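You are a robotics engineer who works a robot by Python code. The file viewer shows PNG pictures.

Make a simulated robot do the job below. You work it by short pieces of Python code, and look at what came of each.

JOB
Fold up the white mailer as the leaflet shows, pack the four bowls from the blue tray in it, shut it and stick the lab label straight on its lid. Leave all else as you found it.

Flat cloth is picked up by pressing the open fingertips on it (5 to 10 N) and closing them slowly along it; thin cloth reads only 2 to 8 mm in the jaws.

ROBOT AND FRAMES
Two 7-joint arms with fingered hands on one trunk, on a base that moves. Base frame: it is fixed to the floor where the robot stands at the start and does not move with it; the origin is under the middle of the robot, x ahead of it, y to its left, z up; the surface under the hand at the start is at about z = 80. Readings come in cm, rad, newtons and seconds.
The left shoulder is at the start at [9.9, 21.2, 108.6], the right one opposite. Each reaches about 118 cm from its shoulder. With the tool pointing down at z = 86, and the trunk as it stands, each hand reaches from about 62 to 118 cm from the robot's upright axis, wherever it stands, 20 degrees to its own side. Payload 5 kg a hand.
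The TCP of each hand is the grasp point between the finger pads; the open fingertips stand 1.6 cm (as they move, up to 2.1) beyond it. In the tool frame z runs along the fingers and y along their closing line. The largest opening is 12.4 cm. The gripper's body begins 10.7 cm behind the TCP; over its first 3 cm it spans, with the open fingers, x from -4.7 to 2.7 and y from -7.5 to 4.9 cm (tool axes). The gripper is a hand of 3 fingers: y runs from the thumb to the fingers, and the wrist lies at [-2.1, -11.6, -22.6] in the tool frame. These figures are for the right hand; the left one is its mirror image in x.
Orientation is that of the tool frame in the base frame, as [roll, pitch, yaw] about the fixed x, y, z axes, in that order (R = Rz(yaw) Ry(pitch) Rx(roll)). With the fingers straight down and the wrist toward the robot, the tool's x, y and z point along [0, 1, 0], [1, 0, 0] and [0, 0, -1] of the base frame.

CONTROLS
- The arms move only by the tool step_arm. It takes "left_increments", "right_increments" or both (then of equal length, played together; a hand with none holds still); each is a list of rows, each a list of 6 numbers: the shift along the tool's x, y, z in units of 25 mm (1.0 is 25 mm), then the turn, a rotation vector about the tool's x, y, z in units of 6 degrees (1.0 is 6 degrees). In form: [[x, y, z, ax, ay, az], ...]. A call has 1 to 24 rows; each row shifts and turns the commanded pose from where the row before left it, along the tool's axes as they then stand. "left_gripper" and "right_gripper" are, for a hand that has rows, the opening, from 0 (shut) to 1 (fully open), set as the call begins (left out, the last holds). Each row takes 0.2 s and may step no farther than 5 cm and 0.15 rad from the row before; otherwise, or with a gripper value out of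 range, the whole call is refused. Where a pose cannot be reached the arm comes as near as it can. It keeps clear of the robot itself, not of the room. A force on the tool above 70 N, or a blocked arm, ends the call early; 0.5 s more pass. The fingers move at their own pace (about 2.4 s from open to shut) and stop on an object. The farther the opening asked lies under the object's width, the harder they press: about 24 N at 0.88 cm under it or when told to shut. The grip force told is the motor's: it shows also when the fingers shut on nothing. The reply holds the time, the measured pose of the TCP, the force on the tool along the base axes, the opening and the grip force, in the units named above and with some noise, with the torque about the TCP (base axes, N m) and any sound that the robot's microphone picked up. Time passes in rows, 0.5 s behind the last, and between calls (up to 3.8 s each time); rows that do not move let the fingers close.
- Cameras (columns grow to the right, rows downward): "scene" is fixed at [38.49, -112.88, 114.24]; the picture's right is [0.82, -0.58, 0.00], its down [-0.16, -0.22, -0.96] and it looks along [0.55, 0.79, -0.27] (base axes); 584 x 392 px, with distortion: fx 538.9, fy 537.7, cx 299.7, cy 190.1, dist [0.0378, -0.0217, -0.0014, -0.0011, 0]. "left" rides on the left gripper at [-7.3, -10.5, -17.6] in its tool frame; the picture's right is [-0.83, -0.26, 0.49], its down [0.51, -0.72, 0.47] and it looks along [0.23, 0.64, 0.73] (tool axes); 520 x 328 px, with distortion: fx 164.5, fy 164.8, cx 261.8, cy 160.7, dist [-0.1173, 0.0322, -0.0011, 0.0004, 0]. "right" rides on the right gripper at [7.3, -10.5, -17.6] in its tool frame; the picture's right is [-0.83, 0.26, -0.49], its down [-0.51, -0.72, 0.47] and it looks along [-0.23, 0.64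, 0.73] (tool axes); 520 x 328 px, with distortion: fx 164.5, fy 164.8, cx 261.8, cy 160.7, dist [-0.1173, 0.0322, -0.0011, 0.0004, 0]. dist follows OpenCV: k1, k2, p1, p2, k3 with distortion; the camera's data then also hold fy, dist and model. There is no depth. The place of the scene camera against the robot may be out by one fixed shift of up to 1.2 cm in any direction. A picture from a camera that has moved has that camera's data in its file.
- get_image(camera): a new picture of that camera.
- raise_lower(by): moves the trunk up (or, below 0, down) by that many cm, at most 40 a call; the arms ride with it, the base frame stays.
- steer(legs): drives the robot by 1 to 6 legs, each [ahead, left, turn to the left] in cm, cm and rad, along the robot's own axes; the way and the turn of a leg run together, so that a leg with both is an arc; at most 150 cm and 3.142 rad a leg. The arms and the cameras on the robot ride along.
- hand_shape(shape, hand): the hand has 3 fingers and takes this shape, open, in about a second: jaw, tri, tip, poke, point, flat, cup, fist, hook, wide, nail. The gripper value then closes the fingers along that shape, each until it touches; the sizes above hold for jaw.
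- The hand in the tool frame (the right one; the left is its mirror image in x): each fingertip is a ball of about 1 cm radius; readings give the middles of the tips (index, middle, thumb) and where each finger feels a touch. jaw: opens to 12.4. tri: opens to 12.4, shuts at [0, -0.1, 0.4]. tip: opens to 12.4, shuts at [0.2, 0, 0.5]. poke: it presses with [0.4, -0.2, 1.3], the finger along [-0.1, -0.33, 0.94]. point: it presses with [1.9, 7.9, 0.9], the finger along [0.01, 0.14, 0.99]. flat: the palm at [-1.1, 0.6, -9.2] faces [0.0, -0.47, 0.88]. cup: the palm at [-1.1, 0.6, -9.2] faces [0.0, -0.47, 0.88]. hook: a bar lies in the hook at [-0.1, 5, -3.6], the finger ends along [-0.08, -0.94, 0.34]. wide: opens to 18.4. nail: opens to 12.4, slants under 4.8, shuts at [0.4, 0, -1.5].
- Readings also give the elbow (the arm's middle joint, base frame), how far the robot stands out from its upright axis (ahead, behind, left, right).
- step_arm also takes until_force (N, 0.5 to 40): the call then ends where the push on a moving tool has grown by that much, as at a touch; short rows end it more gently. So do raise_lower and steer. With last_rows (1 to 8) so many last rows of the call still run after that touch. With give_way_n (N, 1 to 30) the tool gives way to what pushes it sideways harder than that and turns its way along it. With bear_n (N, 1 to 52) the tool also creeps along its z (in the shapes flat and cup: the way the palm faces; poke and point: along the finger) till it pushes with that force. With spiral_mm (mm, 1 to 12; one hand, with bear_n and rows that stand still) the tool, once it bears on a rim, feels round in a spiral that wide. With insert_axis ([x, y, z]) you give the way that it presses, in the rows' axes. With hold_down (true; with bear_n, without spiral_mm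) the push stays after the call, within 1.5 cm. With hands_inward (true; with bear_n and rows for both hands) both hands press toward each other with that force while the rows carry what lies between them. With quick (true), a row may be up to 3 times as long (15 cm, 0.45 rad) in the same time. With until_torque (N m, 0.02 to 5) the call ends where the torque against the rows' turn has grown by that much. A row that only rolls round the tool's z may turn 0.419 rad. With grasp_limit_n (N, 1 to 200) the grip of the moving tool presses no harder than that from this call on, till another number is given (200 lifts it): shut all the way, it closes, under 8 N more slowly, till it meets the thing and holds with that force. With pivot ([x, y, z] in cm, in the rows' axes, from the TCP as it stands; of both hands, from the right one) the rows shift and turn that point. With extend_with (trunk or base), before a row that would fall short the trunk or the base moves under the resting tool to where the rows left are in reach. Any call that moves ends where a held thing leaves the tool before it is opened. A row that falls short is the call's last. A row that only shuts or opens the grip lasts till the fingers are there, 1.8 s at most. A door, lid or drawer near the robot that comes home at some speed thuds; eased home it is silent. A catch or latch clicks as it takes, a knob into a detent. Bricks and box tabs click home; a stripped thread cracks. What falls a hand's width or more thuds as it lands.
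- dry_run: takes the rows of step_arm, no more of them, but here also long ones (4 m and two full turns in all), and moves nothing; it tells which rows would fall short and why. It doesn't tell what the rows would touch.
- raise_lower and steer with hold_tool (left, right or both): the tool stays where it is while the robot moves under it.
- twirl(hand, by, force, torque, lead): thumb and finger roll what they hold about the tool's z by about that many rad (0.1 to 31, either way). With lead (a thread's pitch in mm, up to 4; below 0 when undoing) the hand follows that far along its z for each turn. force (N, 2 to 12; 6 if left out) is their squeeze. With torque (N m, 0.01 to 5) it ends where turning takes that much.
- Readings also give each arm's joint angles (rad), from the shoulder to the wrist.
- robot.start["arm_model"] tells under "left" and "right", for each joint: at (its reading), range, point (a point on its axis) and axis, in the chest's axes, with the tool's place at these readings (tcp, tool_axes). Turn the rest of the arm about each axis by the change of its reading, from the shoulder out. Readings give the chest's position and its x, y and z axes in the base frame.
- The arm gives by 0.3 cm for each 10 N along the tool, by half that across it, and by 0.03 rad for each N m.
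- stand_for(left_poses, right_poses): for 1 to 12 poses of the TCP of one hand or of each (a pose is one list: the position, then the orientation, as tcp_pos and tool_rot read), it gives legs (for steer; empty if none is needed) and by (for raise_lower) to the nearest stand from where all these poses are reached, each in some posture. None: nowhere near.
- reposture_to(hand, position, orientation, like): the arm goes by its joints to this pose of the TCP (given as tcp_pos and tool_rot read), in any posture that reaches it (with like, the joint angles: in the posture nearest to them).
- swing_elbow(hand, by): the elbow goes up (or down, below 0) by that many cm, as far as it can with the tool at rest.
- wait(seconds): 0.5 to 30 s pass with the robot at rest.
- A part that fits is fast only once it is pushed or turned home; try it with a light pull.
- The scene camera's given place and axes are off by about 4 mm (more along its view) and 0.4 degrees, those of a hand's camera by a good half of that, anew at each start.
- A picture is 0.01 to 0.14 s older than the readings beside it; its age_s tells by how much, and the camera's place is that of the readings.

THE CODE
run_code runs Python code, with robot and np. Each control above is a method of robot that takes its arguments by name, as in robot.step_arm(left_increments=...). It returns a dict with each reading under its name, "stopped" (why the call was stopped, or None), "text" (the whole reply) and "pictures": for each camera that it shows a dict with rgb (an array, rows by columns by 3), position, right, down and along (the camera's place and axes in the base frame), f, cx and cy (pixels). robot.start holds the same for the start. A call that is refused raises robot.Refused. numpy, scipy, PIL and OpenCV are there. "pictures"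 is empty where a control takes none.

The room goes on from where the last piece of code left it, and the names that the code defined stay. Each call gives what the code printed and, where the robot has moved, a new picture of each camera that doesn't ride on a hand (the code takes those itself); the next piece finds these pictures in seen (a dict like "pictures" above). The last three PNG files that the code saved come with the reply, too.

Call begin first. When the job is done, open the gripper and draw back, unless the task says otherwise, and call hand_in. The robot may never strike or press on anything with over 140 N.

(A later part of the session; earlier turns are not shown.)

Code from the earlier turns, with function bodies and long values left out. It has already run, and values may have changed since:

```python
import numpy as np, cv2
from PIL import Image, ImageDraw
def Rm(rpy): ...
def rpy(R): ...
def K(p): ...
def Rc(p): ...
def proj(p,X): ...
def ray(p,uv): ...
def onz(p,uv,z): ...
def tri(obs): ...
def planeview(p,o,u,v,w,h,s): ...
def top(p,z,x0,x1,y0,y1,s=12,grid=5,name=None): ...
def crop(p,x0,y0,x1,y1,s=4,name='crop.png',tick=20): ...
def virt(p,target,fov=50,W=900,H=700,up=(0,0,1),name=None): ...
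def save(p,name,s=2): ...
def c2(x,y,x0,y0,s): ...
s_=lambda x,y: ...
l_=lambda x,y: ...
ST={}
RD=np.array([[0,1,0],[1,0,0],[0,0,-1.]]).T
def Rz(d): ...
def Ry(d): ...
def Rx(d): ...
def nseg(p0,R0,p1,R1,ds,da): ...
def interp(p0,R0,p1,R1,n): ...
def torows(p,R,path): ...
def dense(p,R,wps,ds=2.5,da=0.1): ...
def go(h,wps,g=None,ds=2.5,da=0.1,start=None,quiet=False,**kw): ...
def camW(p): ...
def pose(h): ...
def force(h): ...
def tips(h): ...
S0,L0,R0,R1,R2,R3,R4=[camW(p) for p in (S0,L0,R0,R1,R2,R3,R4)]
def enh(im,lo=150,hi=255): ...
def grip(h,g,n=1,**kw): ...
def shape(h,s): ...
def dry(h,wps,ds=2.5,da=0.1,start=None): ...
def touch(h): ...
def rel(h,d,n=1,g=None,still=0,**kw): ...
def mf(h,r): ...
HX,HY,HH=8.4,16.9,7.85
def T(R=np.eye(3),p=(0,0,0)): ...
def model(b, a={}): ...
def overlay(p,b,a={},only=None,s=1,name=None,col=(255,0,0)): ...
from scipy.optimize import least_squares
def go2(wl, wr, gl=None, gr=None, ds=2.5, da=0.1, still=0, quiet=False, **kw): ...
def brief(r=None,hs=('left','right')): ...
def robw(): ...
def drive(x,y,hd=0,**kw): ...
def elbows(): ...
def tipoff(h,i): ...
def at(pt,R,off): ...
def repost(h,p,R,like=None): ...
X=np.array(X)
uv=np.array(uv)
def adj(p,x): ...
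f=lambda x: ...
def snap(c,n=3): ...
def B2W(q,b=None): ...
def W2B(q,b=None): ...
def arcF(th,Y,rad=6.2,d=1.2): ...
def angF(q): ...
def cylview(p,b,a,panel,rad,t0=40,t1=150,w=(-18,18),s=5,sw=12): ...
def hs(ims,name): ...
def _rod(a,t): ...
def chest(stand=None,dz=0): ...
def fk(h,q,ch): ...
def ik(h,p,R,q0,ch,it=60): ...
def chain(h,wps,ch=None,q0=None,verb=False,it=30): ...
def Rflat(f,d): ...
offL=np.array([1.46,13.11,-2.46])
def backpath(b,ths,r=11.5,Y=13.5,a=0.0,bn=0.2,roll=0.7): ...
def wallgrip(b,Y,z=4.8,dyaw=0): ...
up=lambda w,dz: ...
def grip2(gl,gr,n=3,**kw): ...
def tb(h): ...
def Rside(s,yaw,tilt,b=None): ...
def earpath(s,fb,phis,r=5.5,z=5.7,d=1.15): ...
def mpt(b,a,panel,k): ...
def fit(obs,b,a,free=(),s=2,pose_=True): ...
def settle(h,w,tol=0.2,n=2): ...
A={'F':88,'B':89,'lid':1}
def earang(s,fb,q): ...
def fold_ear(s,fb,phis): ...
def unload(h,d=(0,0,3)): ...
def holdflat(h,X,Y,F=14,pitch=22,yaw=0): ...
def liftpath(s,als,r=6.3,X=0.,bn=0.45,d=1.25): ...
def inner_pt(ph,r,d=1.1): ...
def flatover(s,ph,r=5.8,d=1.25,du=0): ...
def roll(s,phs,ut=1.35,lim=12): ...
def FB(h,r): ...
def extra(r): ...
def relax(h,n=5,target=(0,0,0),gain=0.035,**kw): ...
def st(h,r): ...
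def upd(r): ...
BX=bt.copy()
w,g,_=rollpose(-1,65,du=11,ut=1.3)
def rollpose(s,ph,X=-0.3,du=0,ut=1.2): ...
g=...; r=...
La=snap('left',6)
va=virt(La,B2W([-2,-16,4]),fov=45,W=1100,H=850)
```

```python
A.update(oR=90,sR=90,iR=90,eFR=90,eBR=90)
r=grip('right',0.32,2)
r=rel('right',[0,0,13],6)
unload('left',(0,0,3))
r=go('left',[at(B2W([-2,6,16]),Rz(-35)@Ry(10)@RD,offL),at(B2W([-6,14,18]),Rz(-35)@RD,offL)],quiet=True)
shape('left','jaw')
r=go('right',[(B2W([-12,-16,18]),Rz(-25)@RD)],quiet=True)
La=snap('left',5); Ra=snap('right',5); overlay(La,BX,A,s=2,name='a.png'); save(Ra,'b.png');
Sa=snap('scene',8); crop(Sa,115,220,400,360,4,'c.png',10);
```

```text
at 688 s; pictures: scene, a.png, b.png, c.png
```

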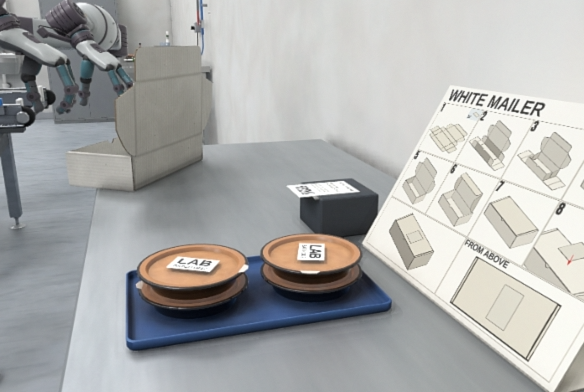

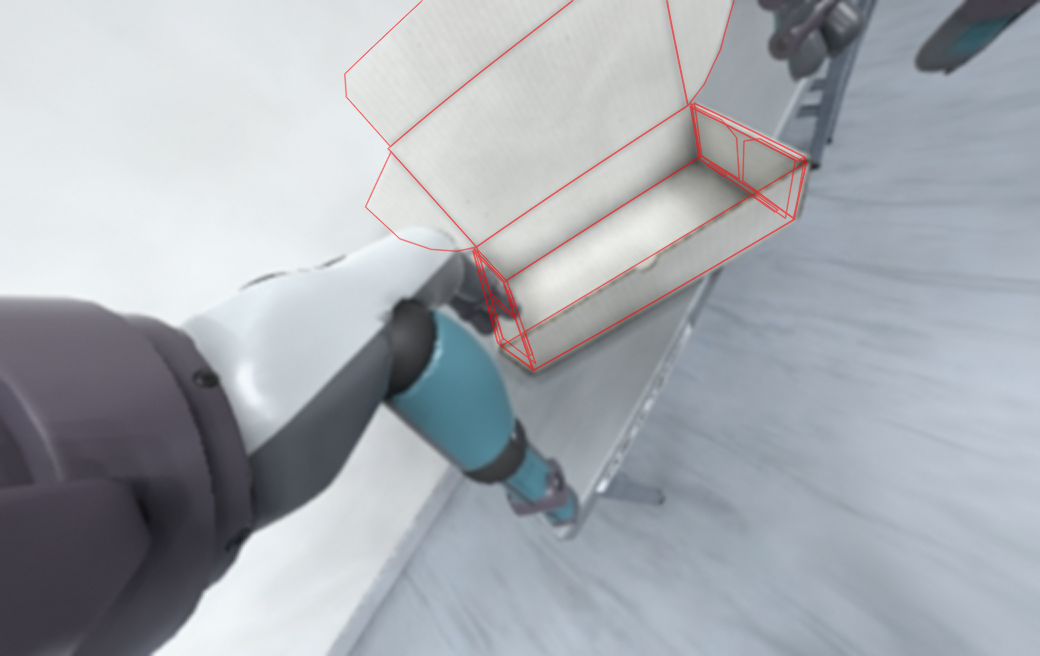

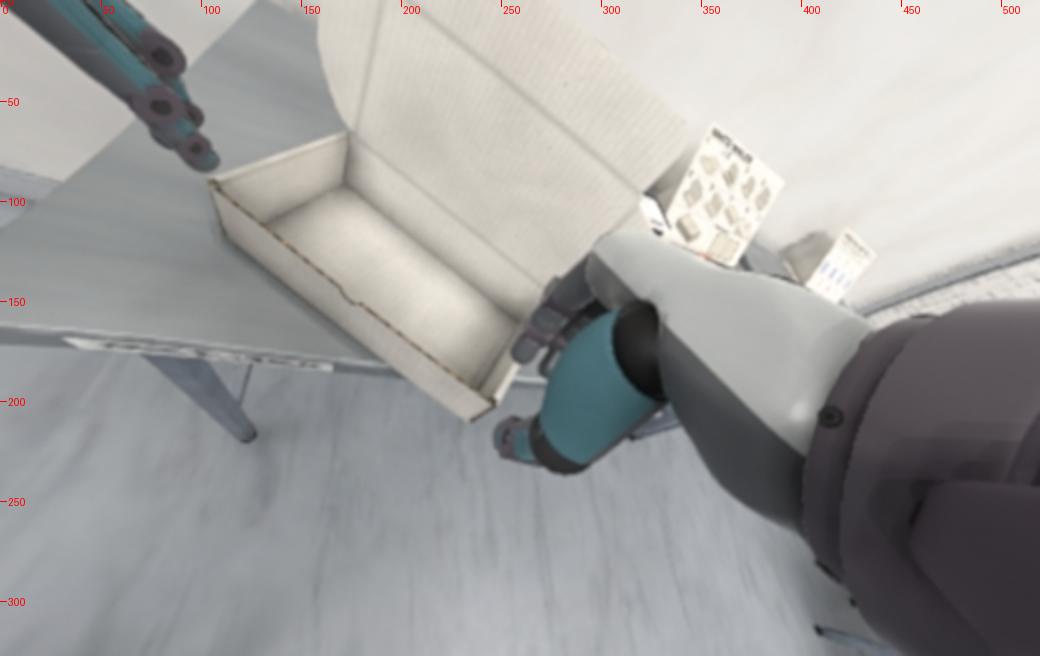

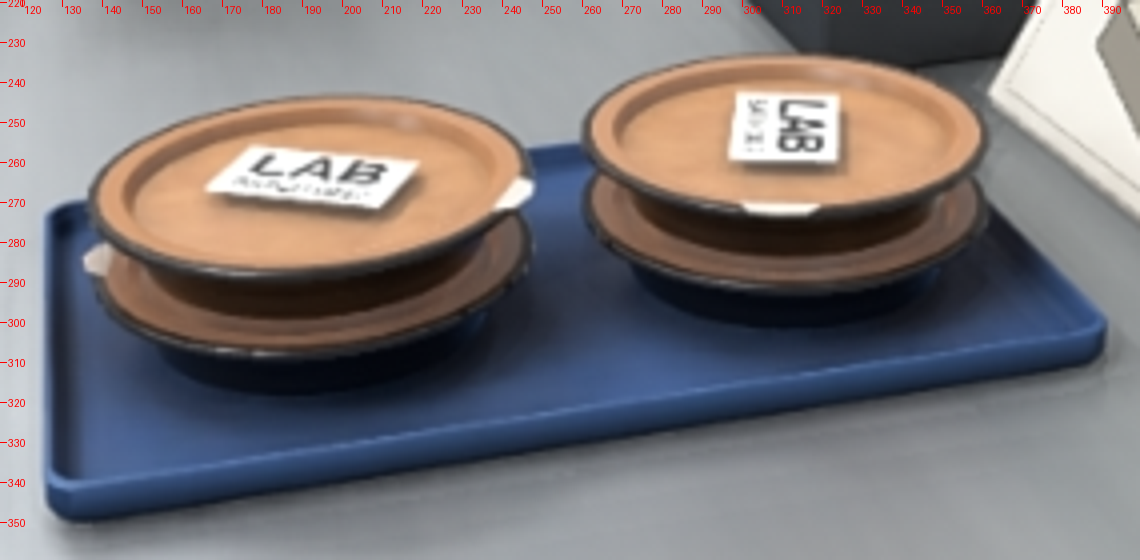

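```python
BX=np.array([73.2,45.1,-35.]); bt=np.array([79.,22,0]); seq=[BX+(bt-BX)*i/5 for i in range(6)]
for stn in [(0,55,-15),(0,45,-15),(-3,50,-18),(-5,40,-10)]:
    ch=chest(stn); print(stn,chain('left',[wallgrip(b,11) for b in seq],ch),chain('right',[wallgrip(b,-11) for b in seq],ch))
wl,wr=wallgrip(BX,11),wallgrip(BX,-11)
r=go2([up(wl,12)],[up(wr,12)],gl=0.35,gr=0.35)
drive(-5,52,-16,hold_tool='both')
r=go2([up(wl,7)],[up(wr,7)]); settle('left',up(wl,6)); settle('right',up(wr,6))
r=go2([wl],[wr],ds=1.5)
r=grip2(0,0,4,grasp_limit_n=12); brief(r)
r=go2([wallgrip(b,11) for b in seq[1:]],[wallgrip(b,-11) for b in seq[1:]],ds=1.2,da=0.05,still=2)
r=grip2(.35,.35,3)
r=go2([up(wallgrip(bt,11),12)],[up(wallgrip(bt,-11),12)])
BX=bt.copy()
La=snap('left'); Ra=snap('right'); overlay(La,BX,A,s=2,name='a.png'); overlay(Ra,BX,A,s=2,name='b.png');
Sa=snap('scene');overlay(virt(Sa,[80,15,92],fov=28),BX,A,name='c.png');
```

```text
(0, 55, -15) (np.float64(0.0), np.float64(0.38)) (np.float64(0.0), np.float64(0.29))
(0, 45, -15) (np.float64(0.0), np.float64(0.33)) (np.float64(0.0), np.float64(0.28))
(-3, 50, -18) (np.float64(0.0), np.float64(0.4)) (np.float64(0.0), np.float64(0.32))
(-5, 40, -10) (np.float64(0.0), np.float64(0.48)) (np.float64(0.0), np.float64(0.29))
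t=692.4 L p=[72.77 58.91 96.97] F=[ 0.   0.9 -0.8] op=4.31 g=0.1  | R p=[60.05 41.02 96.77] F=[0.4 0.5 0.4] op=4.36 g=0.1  |   
robot [ -4.48  51.75 -15.83]
t=702.1 L p=[72.72 58.85 96.88] F=[0.2 0.2 0.2] op=4.26 g=0.1  | R p=[60.04 40.98 96.78] F=[ 0.2 -0.4 -0.5] op=4.36 g=0.1  |   
t=703.0 L p=[72.62 58.93 91.89] F=[ 0.3 -0.5  0. ] op=4.26 g=0.0  | R p=[60.05 40.93 91.96] F=[0.4 0.  0.4] op=4.36 g=0.0  |   
t=705.8 L p=[72.54 59.01 84.8 ] F=[-0.5  0.3 -0.4] op=4.26 g=0.1  | R p=[59.94 40.99 84.87] F=[-0.2 -0.7  0.5] op=4.36 g=0.0  |   
t=708.8 L p=[72.57 59.03 84.78] F=[-0.   0.1 -0. ] op=0.13 g=11.8 T=[[71.88, 58.42, 84.42], [73.23, 60.35, 84.34], [72.2, 59.35, 84.46]] | R p=[59.98 41.   84.88] F=[0.  0.  0.2] op=0.0 g=12.0 T=[[60.41, 41.67, 84.42], [59.1, 39.64, 84.3], [59.75, 41.18, 84.55]] |   
t=714.2 L p=[71.04 38.55 85.03] F=[ 0.2 -0.3 -1.1] op=0.13 g=11.9 T=[[70.75, 37.73, 84.57], [71.1, 40.15, 84.53], [70.56, 38.56, 84.72]] | R p=[68.32 16.78 85.14] F=[-0.2  1.   1. ] op=0.0 g=11.9 T=[[68.37, 17.59, 84.71], [68.07, 15.14, 84.66], [67.96, 16.78, 84.83]] |   
t=716.3 L p=[70.68 33.03 85.11] F=[ 0.3 -0.1 -0.9] op=0.1 g=12.0 T=[[70.49, 32.21, 84.68], [70.38, 34.7, 84.63], [70.18, 33.06, 84.8]] | R p=[70.73 10.87 85.01] F=[-0.3  0.4  0.4] op=0.0 g=11.8 T=[[70.75, 11.59, 84.63], [70.85, 9.26, 84.54], [70.51, 10.9, 84.72]] |   
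t=720.0 L p=[70.61 32.98 96.93] F=[ 0.2 -0.  -0.3] op=4.36 g=0.0  | R p=[70.44 11.2  96.99] F=[ 0.7 -0.6  0. ] op=4.2 g=0.1  |
at 720 s; pictures: scene, a.png, b.png, c.png
```

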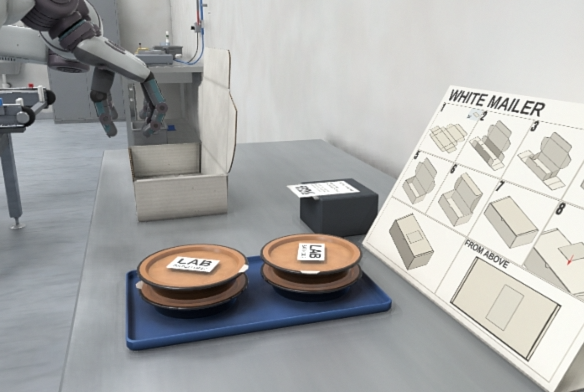

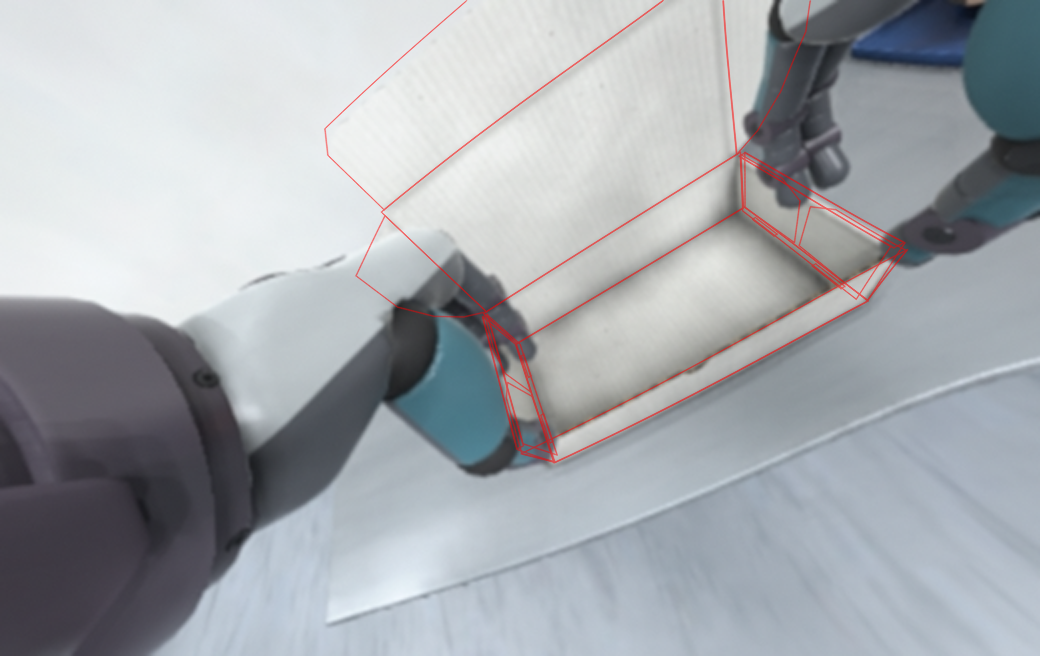

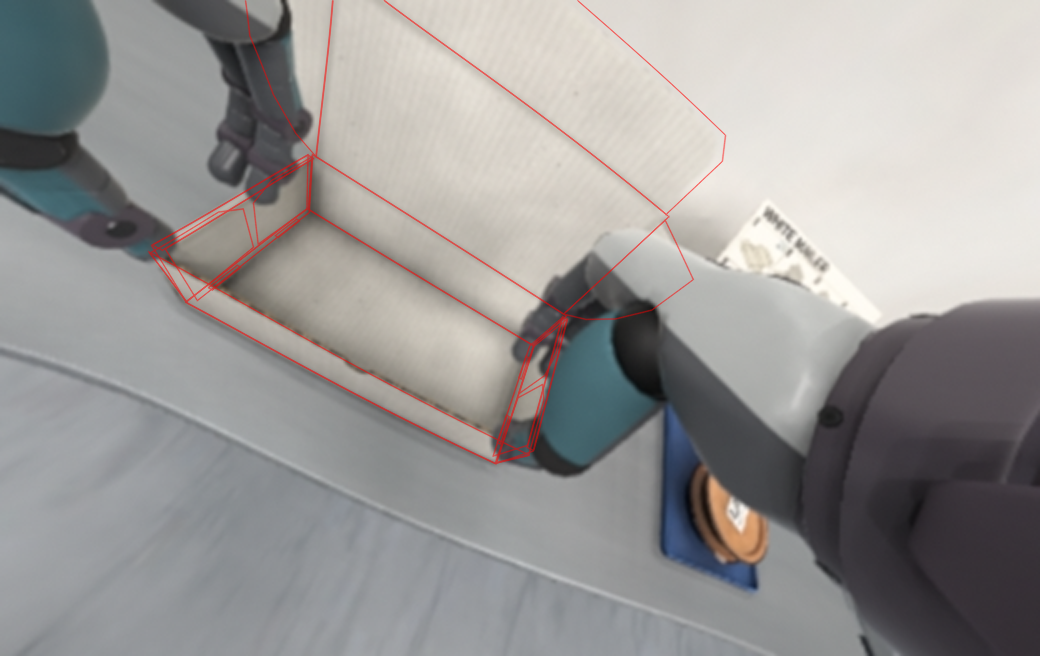

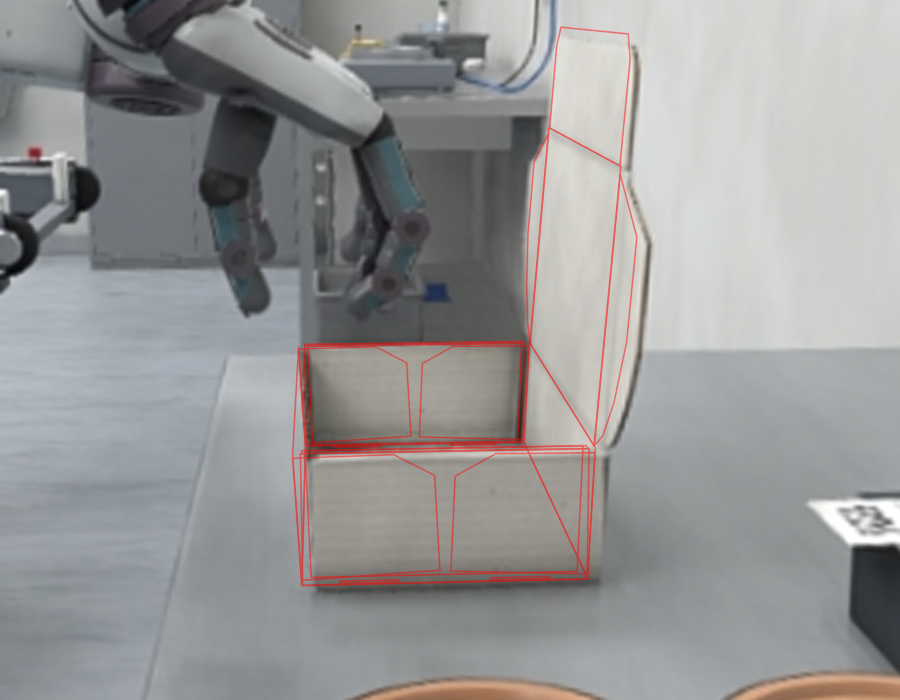

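```python
v=virt(Sa,[80,15,92],fov=28)
def v2raw(v,p,uvs): return proj(p,p['position']+50*ray(v,uvs))
uv2=v2raw(v,Sa,[(314,589),(601,581),(304,346),(528,342)]); X2=np.array([B2W(q) for q in[(-8.5,-17.05,-.15),(8.5,-17.05,-.15),(-8.7,16.8,7.9),(8.6,16.6,7.9)]])
Xa=np.r_[X,X2,X2]; uva=np.r_[uv,uv2,uv2]
f=lambda x:np.r_[(proj(adj(S0,x),Xa)-uva).ravel()/0.8,x[:3]/0.8,x[3:]/0.4]
SC=least_squares(f,np.zeros(6)).x; print(SC,(proj(adj(S0,SC),Xa)-uva).round(1).tolist())
r=go2([([62,50,104],RD)],[([66,0,104],RD)],gl=0.5,gr=0)
drive(-2,8,0,hold_tool=None) if False else None
r=go2([([60,60,106],Rz(-16)@RD)],[([62,8,106],Rz(-16)@RD)])
drive(-2,6,0)
elbows()
```

```text
[ 0.45 -0.91 -0.02 -0.26 -0.01  0.31] [[2.1, -1.0], [1.8, -0.9], [-0.0, 0.2], [-1.0, -0.1], [1.7, -0.5], [1.2, -0.3], [0.4, 0.0], [0.2, -0.0], [-1.7, -0.4], [0.9, 0.5], [0.1, 2.2], [0.6, 1.2], [0.3, 0.1], [-1.0, -2.3], [-1.6, 0.1], [-1.8, 0.2], [0.1, 0.0], [0.5, 0.3], [-1.6, 0.1], [-1.8, 0.2], [0.1, 0.0], [0.5, 0.3]]
t=722.2 L p=[ 62.04  50.05 104.09] F=[-0.6  0.  -0.3] op=5.97 g=0.0  | R p=[ 65.98  -0.17 104.04] F=[ 0.5  0.7 -0.1] op=0.0 g=12.5  |   
t=724.4 L p=[ 59.89  60.04 105.99] F=[-0.3  0.3 -1. ] op=5.97 g=0.1  | R p=[ 62.21   8.07 105.93] F=[-0.1  0.1 -0.7] op=0.0 g=12.2  |   
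robot [-2.46  6.35 -0.48]
t=729.8 L p=[ 57.77  31.28 106.02] F=[ 0.3  0.1 -0.1] op=5.97 g=0.0  | R p=[ 73.79 -18.06 105.89] F=[ 0.  -0.7 -0.7] op=0.0 g=12.5  |   
elbows [ 26.53  70.92 115.63] [ 33.82 -53.31 123.07] J [1.991, 1.213, -1.082, 2.349, 1.211, -1.569, 1.072] [2.372, 0.995, -1.606, 1.939, 1.229, -1.309, 0.99]
at 730 s; pictures: scene
```

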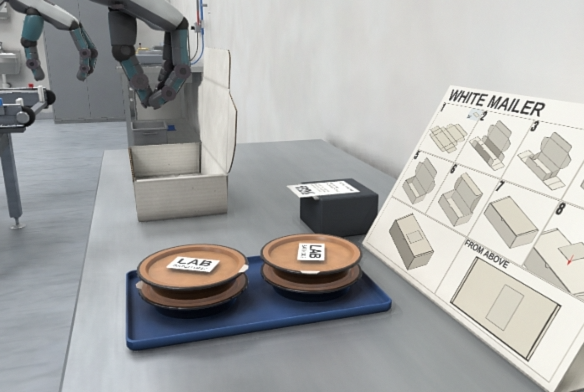

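```python
r=go('right',[([80,-46,100],Rz(10)@RD)]); settle('right',(np.array([80,-46,100.]),Rz(10)@RD))
Rb1=snap('right',5)
r=go('right',[([90,-44,96],Rz(20)@RD)]); settle('right',(np.array([90,-44,96.]),Rz(20)@RD))
Rb2=snap('right',5); Sa=snap('scene',5)
save(Rb1,'a.png'); save(Rb2,'b.png')
hs([top(q,86.6,62,106,-42,-18,20,2) for q in (Rb1,Rb2,Sa)],'c.png')
```

```text
t=733.3 R p=[ 80.25 -45.9   99.98] F=[ 0.6 -1.2  0.4] op=0.0 g=12.2  |   
t=735.3 R p=[ 90.17 -44.03  96.15] F=[ 0.2 -0.8 -0.4] op=0.0 g=11.8  |
at 736 s; pictures: scene, a.png, b.png, c.png
```

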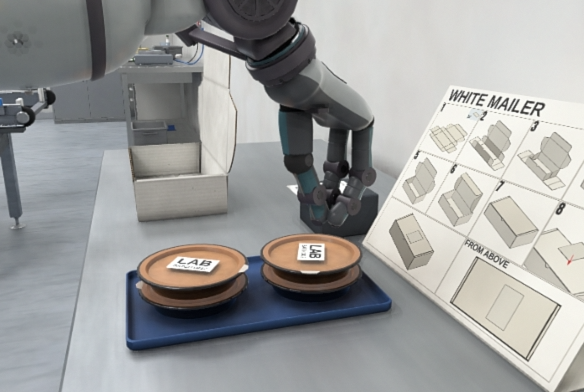

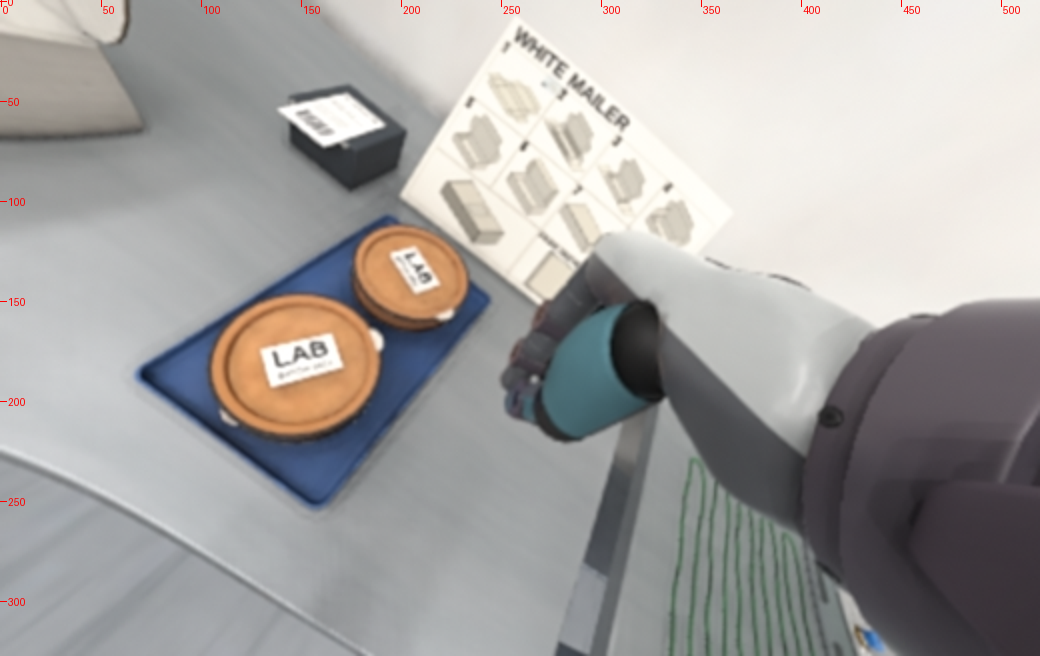

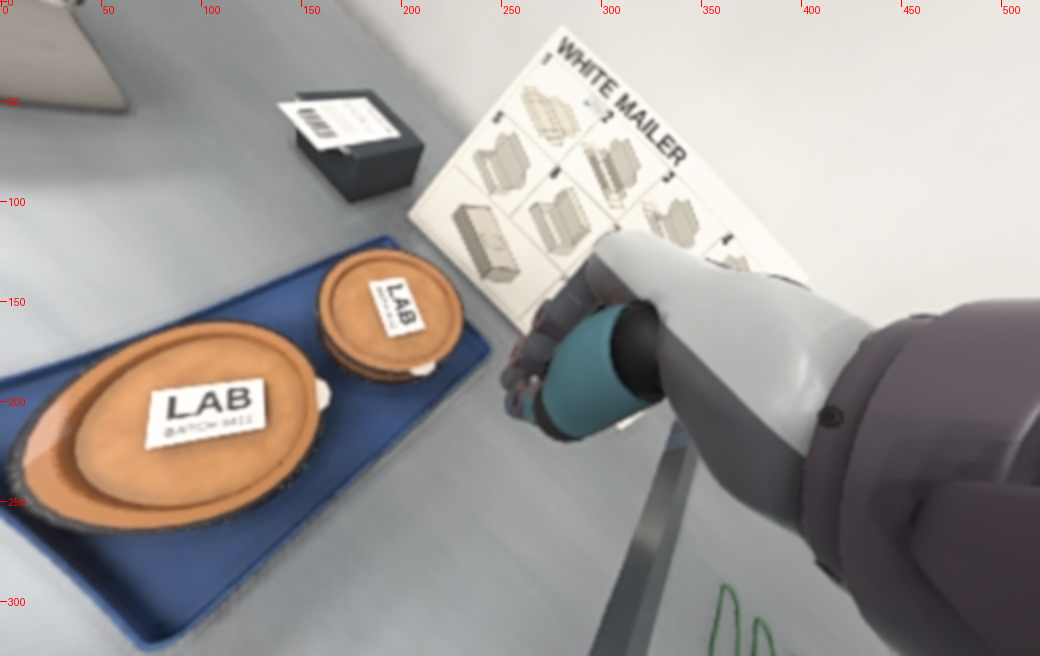

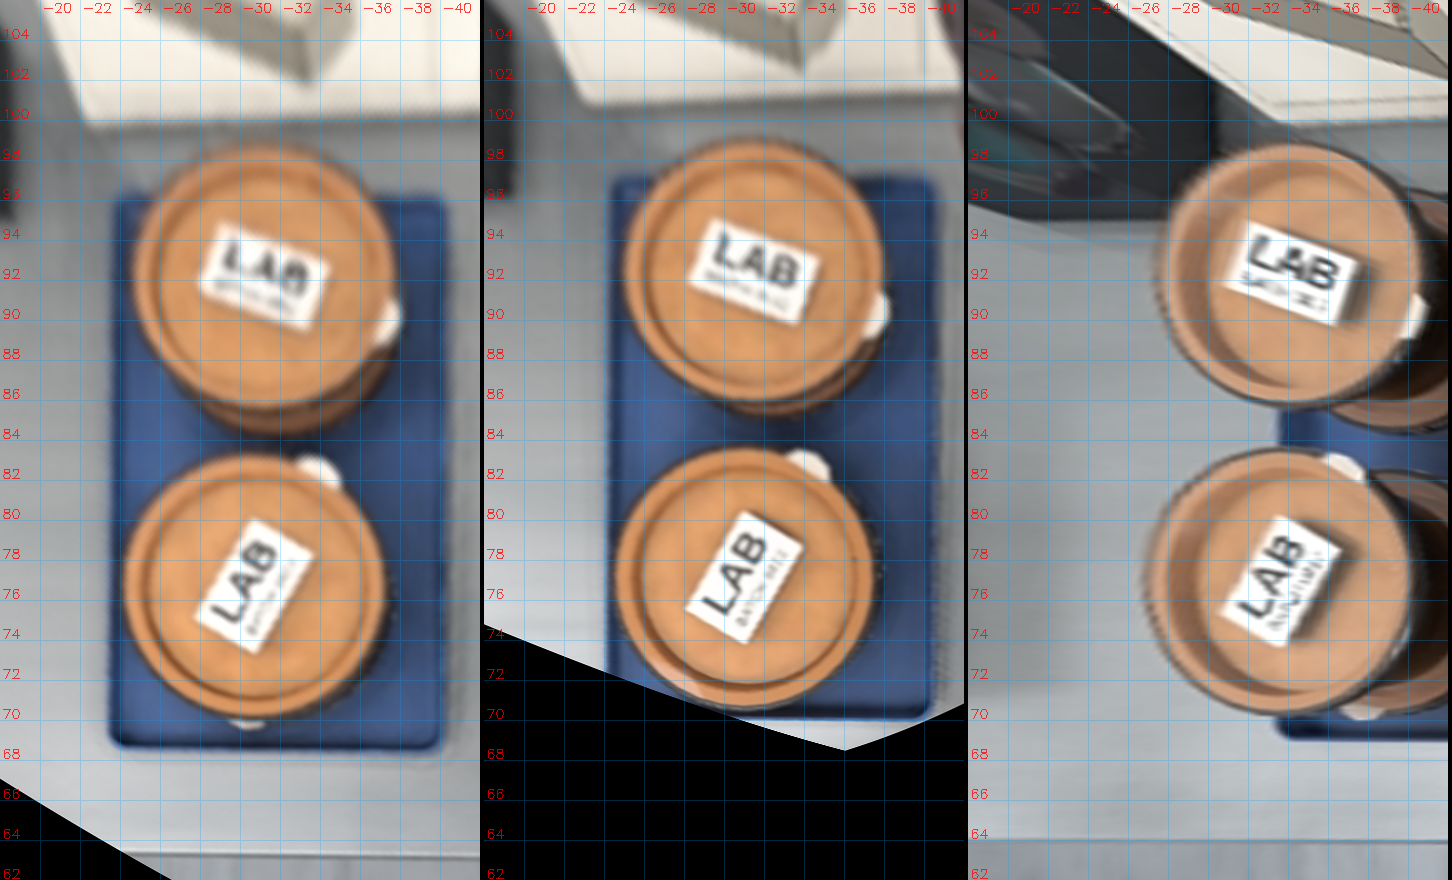

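```python
def fitcirc(obs,x0):
    def f(x): return np.concatenate([np.linalg.norm(onz(p,uv,x[2])[:,:2]-x[:2],axis=1)-x[3] for p,uv in obs])
    r=least_squares(f,x0); print(r.x,np.abs(r.fun).max().round(2)); return r.x
sc=lambda L:[c2(x,y,115,220,4) for x,y in L]
h2=lambda L:[(x/2-.25,y/2-.25) for x,y in L]
N1=fitcirc([(Sa,sc([(90,200),(340,94),(180,118),(470,118),(280,273),(150,254),(440,246)])),(Rb1,h2([(208,370),(300,293),(382,365),(300,436),(240,314),(350,310),(235,420)])),(Rb2,h2([(10,465),(230,320),(322,410),(130,530),(100,355),(260,490)]))],[77,-30,85.5,6.7])
F1=fitcirc([(Sa,sc([(584,135),(790,52),(988,135),(660,72),(920,72),(670,197),(900,197)])),(Rb1,h2([(353,270),(410,224),(470,275),(415,320),(375,233),(452,240)])),(Rb2,h2([(317,305),(385,247),(464,315),(385,376),(340,262),(440,265)]))],[92,-31,85.5,6.7])
def circ(c,z,r): t=np.linspace(0,2*np.pi,80); return np.c_[c[0]+r*np.cos(t),c[1]+r*np.sin(t),np.full(80,z)]
def drawc(v,cs):
    im=v['rgb'].copy()
    for c,z,r in cs: cv2.polylines(im,[(proj(v,circ(c,z,r))*16).astype(np.int32)],False,(0,255,0),1,cv2.LINE_AA,4)
    return im
v=virt(Sa,[85,-31,83],fov=32,W=1300,H=600)
Image.fromarray(drawc(v,[(c,z,r) for c in(N1,F1) for z,r in[(c[2],c[3]),(c[2]-2.55,c[3]),(80.3,5.0)]])).save('a.png')
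```

```text
[ 77.08 -30.29  85.21   6.97] 0.36
[ 93.4  -31.1   85.31   7.1 ] 0.5
at 736 s; pictures: a.png
```

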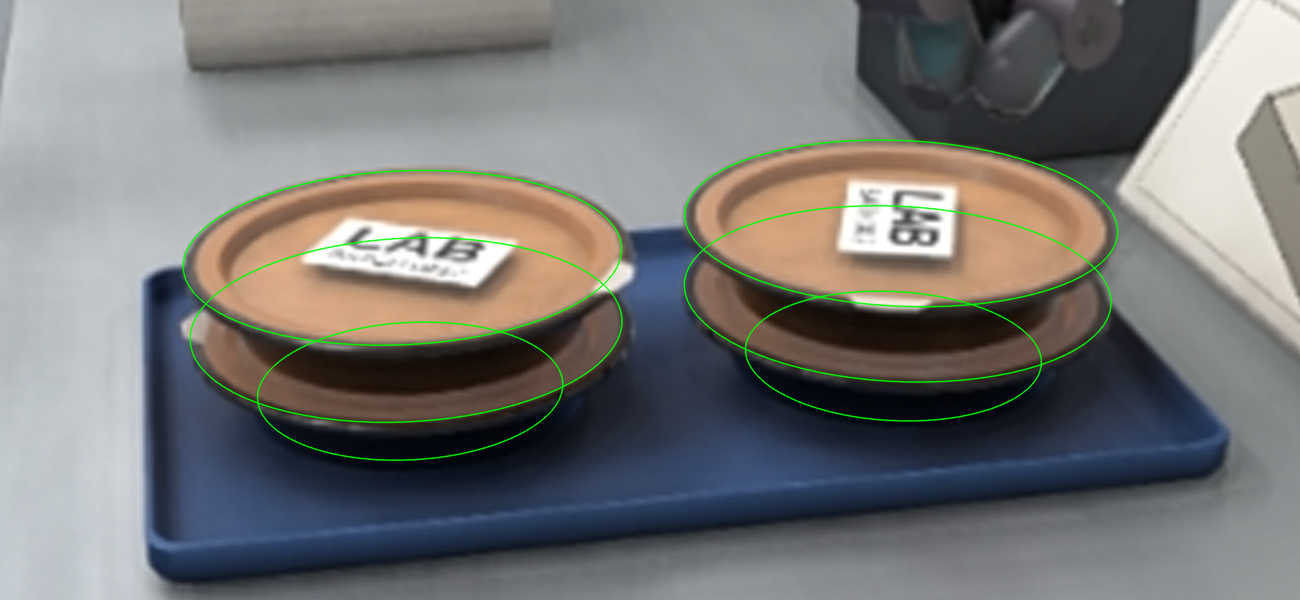

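```python
r=go('right',[([76,-36,98],RD)]); shape('right','wide')
ims=[]
for g in (0.88,0.76):
    r=grip('right',g,3,grasp_limit_n=200); print(g,ST['right_opening'],ST['right_fingertips'])
    p=snap('scene',2); v=virt(p,pose('right')[0]+[0,0,5],fov=24,W=650,H=600); ims.append(v['rgb'])
hs(ims,'a.png')
for stn in [robw(),(-2,15,0),(0,22,0),(0,25,-10)]:
    ch=chest(stn)
    print(np.round(stn),[chain('right',[(np.array(p,float),Rz(y)@RD)],ch) for p,y in[((77,-30,82),0),((77,-30,82),51),((93,-31,82),51),((79,14.4,82),51),((79,29.6,82),-51),((79,29.6,95),-51),((77,-30,82),-51)]])
```

```text
t=738.1 R p=[ 75.83 -35.97  97.88] F=[ 0.2  0.1 -0.4] op=0.0 g=11.9  |   
0.88 16.02 [[0.85, 9.0, -0.9], [-1.58, 9.15, -0.72], [-0.07, -9.05, -0.73]]
0.76 13.93 [[0.75, 7.89, -0.15], [-1.6, 8.03, 0.09], [-0.05, -8.02, -0.21]]
[-2.  6. -0.] [(np.float64(0.0), np.float64(0.72)), (np.float64(0.0), np.float64(0.97)), (np.float64(0.0), np.float64(0.81)), (np.float64(0.0), np.float64(0.83)), (np.float64(0.0), np.float64(0.21)), (np.float64(0.0), np.float64(0.21)), (np.float64(0.0), np.float64(0.42))]
[-2 15  0] [(np.float64(0.0), np.float64(0.79)), (np.float64(0.0), np.float64(0.93)), (np.float64(0.0), np.float64(0.67)), (np.float64(0.0), np.float64(0.89)), (np.float64(0.0), np.float64(0.27)), (np.float64(0.0), np.float64(0.25)), (np.float64(0.0), np.float64(0.51))]
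[ 0 22  0] [(np.float64(0.0), np.float64(0.83)), (np.float64(0.0), np.float64(0.89)), (np.float64(0.0), np.float64(0.56)), (np.float64(0.0), np.float64(0.8)), (np.float64(0.0), np.float64(0.27)), (np.float64(0.0), np.float64(0.26)), (np.float64(0.0), np.float64(0.58))]
[  0  25 -10] [(np.float64(0.0), np.float64(0.96)), (np.float64(0.0), np.float64(0.78)), (np.float64(2.4), np.float64(0.0)), (np.float64(0.0), np.float64(0.92)), (np.float64(0.0), np.float64(0.29)), (np.float64(0.0), np.float64(0.28)), (np.float64(0.0), np.float64(0.6))]
at 743 s; pictures: scene, a.png
```

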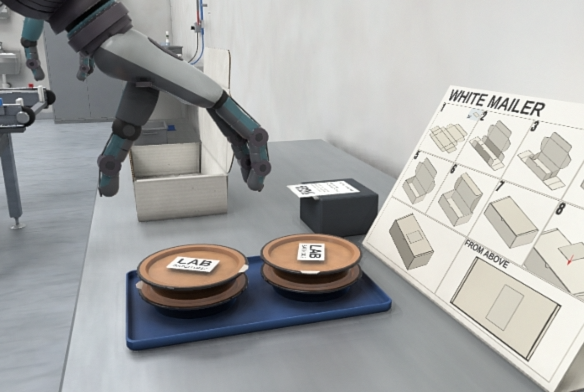

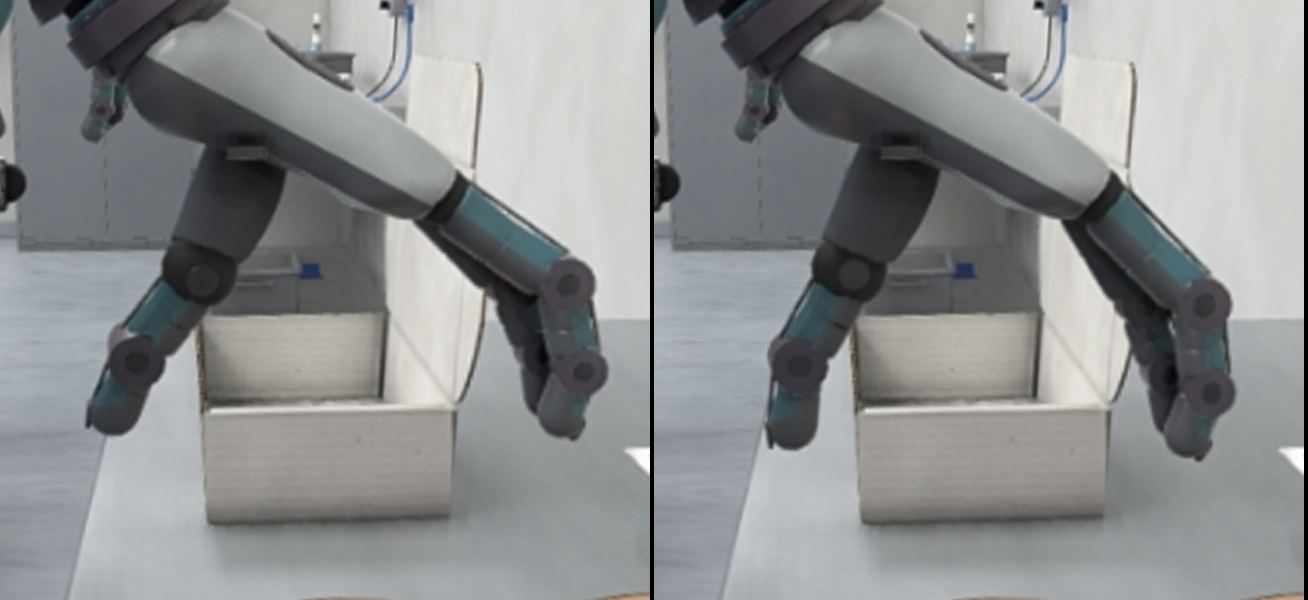

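```python
drive(-2,14,0,hold_tool='right')
offB=np.array([-0.25,0,0])
def bowlpose(c,z,yaw): return at([c[0],c[1],z],Rz(yaw)@RD,offB)
NS=np.array([77.15,-30.4]); FS=np.array([93.3,-31.1])
w=bowlpose(NS,84.7,51)
r=go('right',[up(w,10),up(w,5)],g=0.88); settle('right',up(w,4))
r=go('right',[w],ds=0.6,until_force=3); settle('right',w) if not r['stopped'] else None
F0=upd(robot.wait(seconds=1.5))['right_mean force']
Sa=snap('scene'); v1=virt(Sa,[77,-30,86],fov=24,W=650,H=500)['rgb']
r=grip('right',0.6,6,grasp_limit_n=9); brief(r,('right',)); print(ST['right_touch'] if 'right_touch' in ST else None)
r=rel('right',[0,0,1.5],5,still=2); brief(r,('right',))
r=upd(robot.wait(seconds=1.5)); print(F0,r['right_mean force'])
Sa=snap('scene'); v2=virt(Sa,[77,-30,86],fov=24,W=650,H=500)['rgb']; hs([v1,v2],'a.png')
```

```text
robot [-1.74 13.79 -0.36]
t=745.5 L p=[ 58.17  38.98 106.09] F=[-0.  -0.2 -0.2] op=5.95 g=0.0  | R p=[ 75.65 -36.08  97.99] F=[-0.2 -0.8 -0.2] op=13.93 g=0.0  |   
t=748.1 R p=[ 77.15 -30.37  89.61] F=[-0.5 -0.6  0. ] op=16.13 g=0.0  |   
t=751.5 R p=[ 76.78 -30.28  84.91] F=[ 0.6  0.2 -0.5] op=16.13 g=0.1  |   
t=756.3 R p=[ 76.96 -30.17  84.65] F=[ 0.1 -0.2  1.9] op=13.38 g=9.0 T=[[80.38, -24.44, 85.55], None, [72.28, -35.88, 85.51]] |   
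[[0.96, 6.6, -0.87], None, [0.03, -7.38, -0.89]]
t=757.8 R p=[ 77.07 -30.4   86.15] F=[-0.7  0.1 -2.3] op=13.38 g=8.6 T=[[80.49, -24.66, 86.9], [82.22, -26.34, 86.64], [72.42, -36.1, 86.91]] |   
[-0.13, 0.1, 0.09] [-0.02, -0.15, -2.44]
at 759 s; pictures: scene, a.png
```

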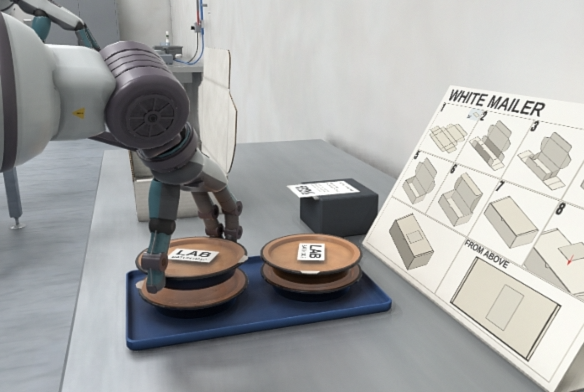

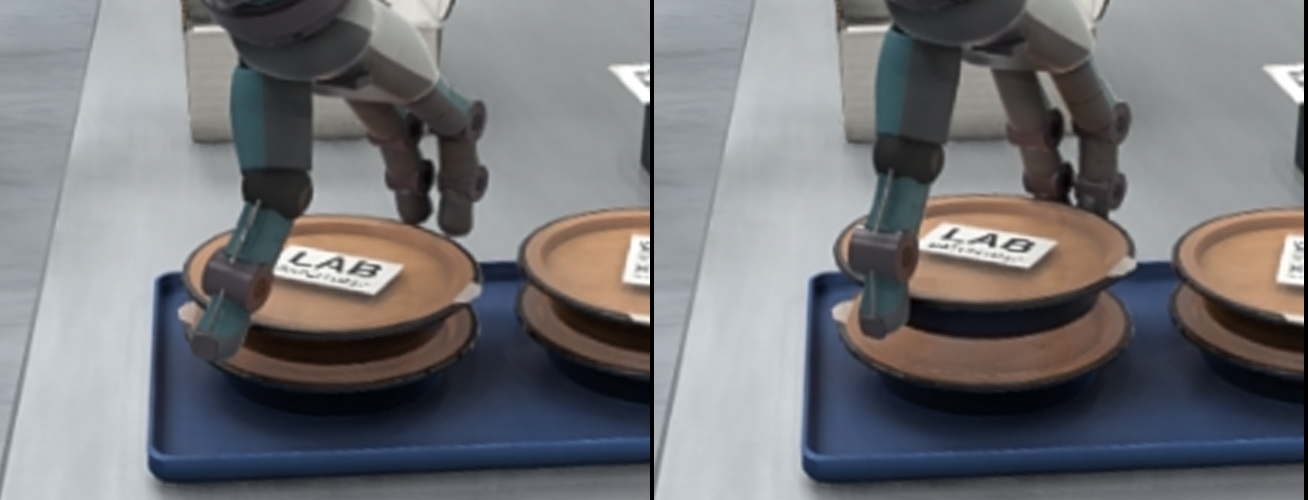

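```python
r=grip('right',0.6,2,grasp_limit_n=12)
r=go('left',[([74,58,98],Rz(-35)@RD)],g=0)
offB=np.array([-0.25,-0.35,0])
r=go('right',[bowlpose(NS,94,51)],ds=1.2)
r=go('right',[bowlpose([76,0],95,0),bowlpose([78.5,29.4],93,-51)],ds=1.8,da=0.06)
settle('right',bowlpose(B2W([0,7.5,0]),92,-51)); brief(r,('right',)); elbows()
La=snap('left'); Sa=snap('scene')
overlay(La,BX,A,s=2,name='a.png'); overlay(virt(Sa,[80,15,92],fov=28),BX,A,name='c.png');
```

```text
t=762.5 L p=[74.05 57.97 98.01] F=[ 0.8 -0.1 -1.2] op=0.0 g=9.2  |   
t=764.4 R p=[ 76.87 -30.05  94.19] F=[ 1.7  0.3 -2.8] op=13.33 g=12.0 T=[[80.37, -24.42, 94.86], [82.13, -25.94, 94.71], [72.23, -35.83, 95.05]] |   
t=769.6 R p=[77.32 12.4  94.23] F=[ 0.2 -0.4 -2.6] op=13.33 g=12.2 T=[[83.83, 10.97, 94.84], [82.94, 8.75, 94.68], [70.32, 15.03, 95.02]] |   
t=772.0 R p=[78.8  29.41 93.02] F=[-0.5 -0.1 -2. ] op=13.37 g=12.5 T=[[83.67, 24.9, 93.68], [81.83, 23.55, 93.53], [74.08, 35.18, 93.71]] |   
t=772.8 R p=[79.36 29.33 91.87] F=[-0.5 -0.1 -2. ] op=13.37 g=12.5 T=[[84.29, 24.76, 92.43], [82.34, 23.42, 92.35], [74.68, 35.11, 92.64]] |   
elbows [ 24.13  79.46 112.35] [ 54.35  -3.94 117.74] J [1.801, 1.26, -1.07, 1.672, 1.639, -1.138, -0.241] [2.171, -0.003, -1.669, 1.283, 1.096, -1.845, 2.112]
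at 773 s; pictures: scene, a.png, c.png
```

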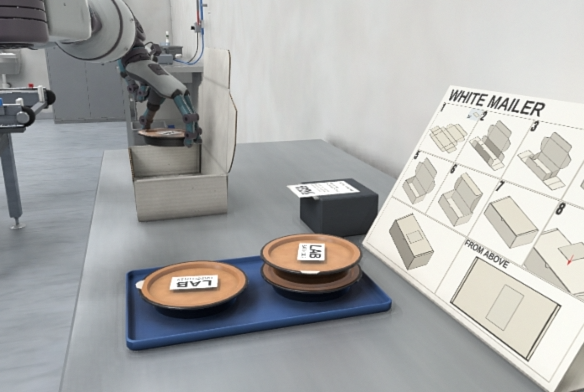

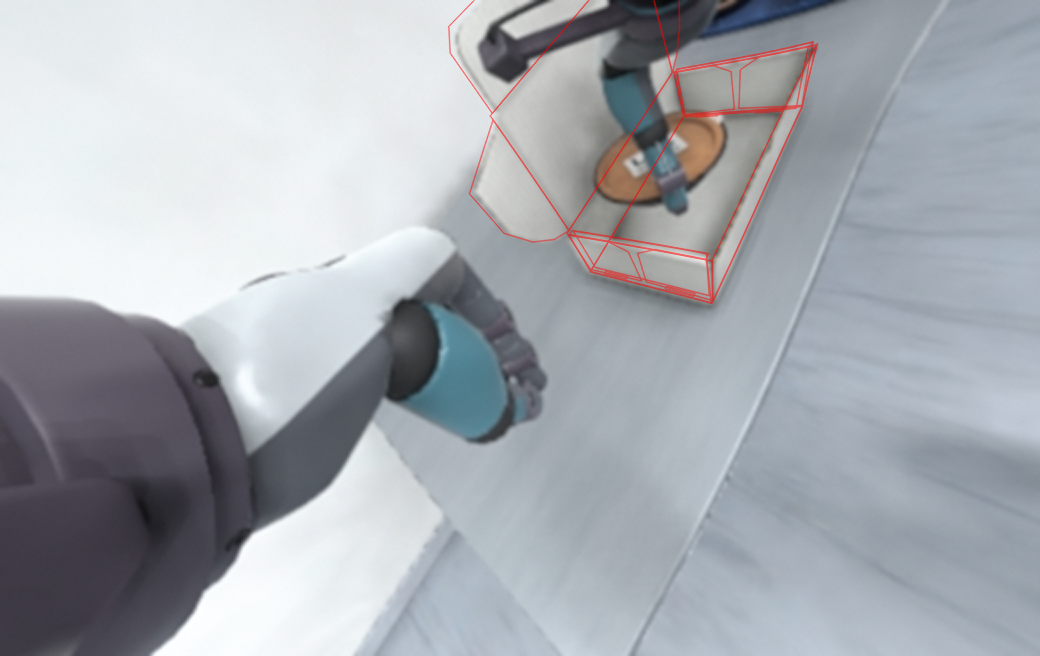

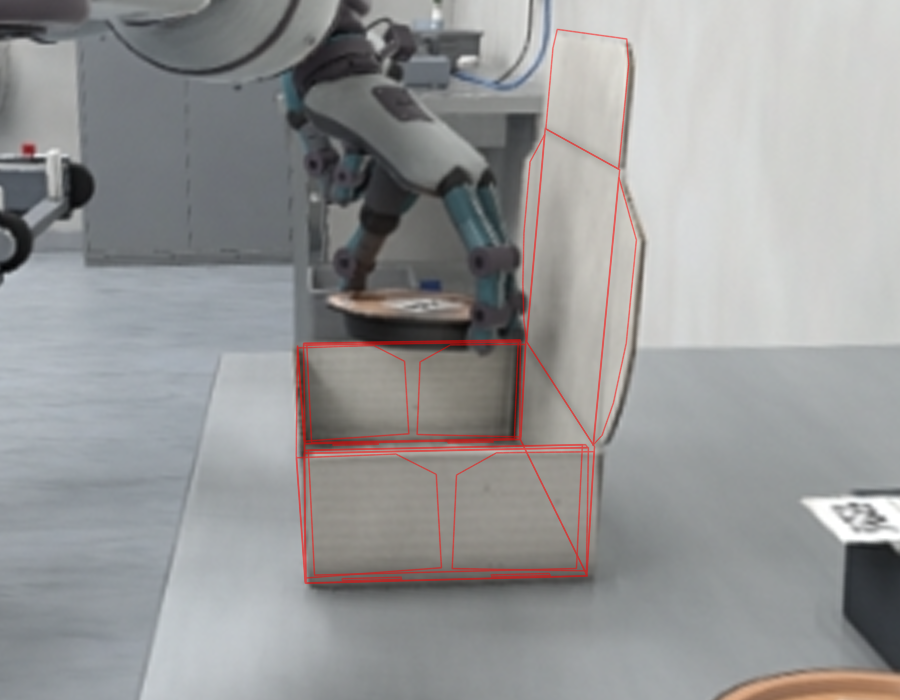

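```python
def place(c,yaw,zc):
    w=bowlpose(c,zc+1.2,yaw)
    r=go('right',[w],ds=0.7,until_force=3); brief(r,('right',)) if r['stopped'] else None
    if r['stopped']: return r
    settle('right',w,0.15)
    r=rel('right',[0,0,-2.2],14,until_force=1.8); 
    r=upd(robot.wait(seconds=0.8)); brief(r,('right',)); return r
r=place(B2W([0,7.55,0]),-51,82.4)
print([W2B(q).round(1) for q in tips('right')],tb('right'))
La=snap('left'); overlay(La,BX,A,s=2,name='a.png');Ra=snap('right'); overlay(Ra,BX,A,s=2,name='b.png');
```

```text
t=776.7 R p=[79.36 29.42 83.62] F=[ 1.  -0.8 -1.7] op=13.37 g=12.2 T=[[84.13, 24.8, 84.17], [82.36, 23.48, 84.12], [74.75, 35.16, 84.41]] |   
t=780.3 R p=[79.46 29.46 82.14] F=[ 0.  -0.2 -1.2] op=13.4 g=12.1 T=[[84.27, 24.83, 82.88], [82.36, 23.42, 82.46], [74.78, 35.29, 82.98]] |   
[array([5.7, 2.2, 1.9]), array([3.6, 1.1, 1.5]), array([-4.7, 13.8,  2.4])] [[5.3, 2.8, 2.8], [3.4, 1.4, 2.4], [-4.2, 13.3, 2.9]]
at 780 s; pictures: scene, a.png, b.png
```

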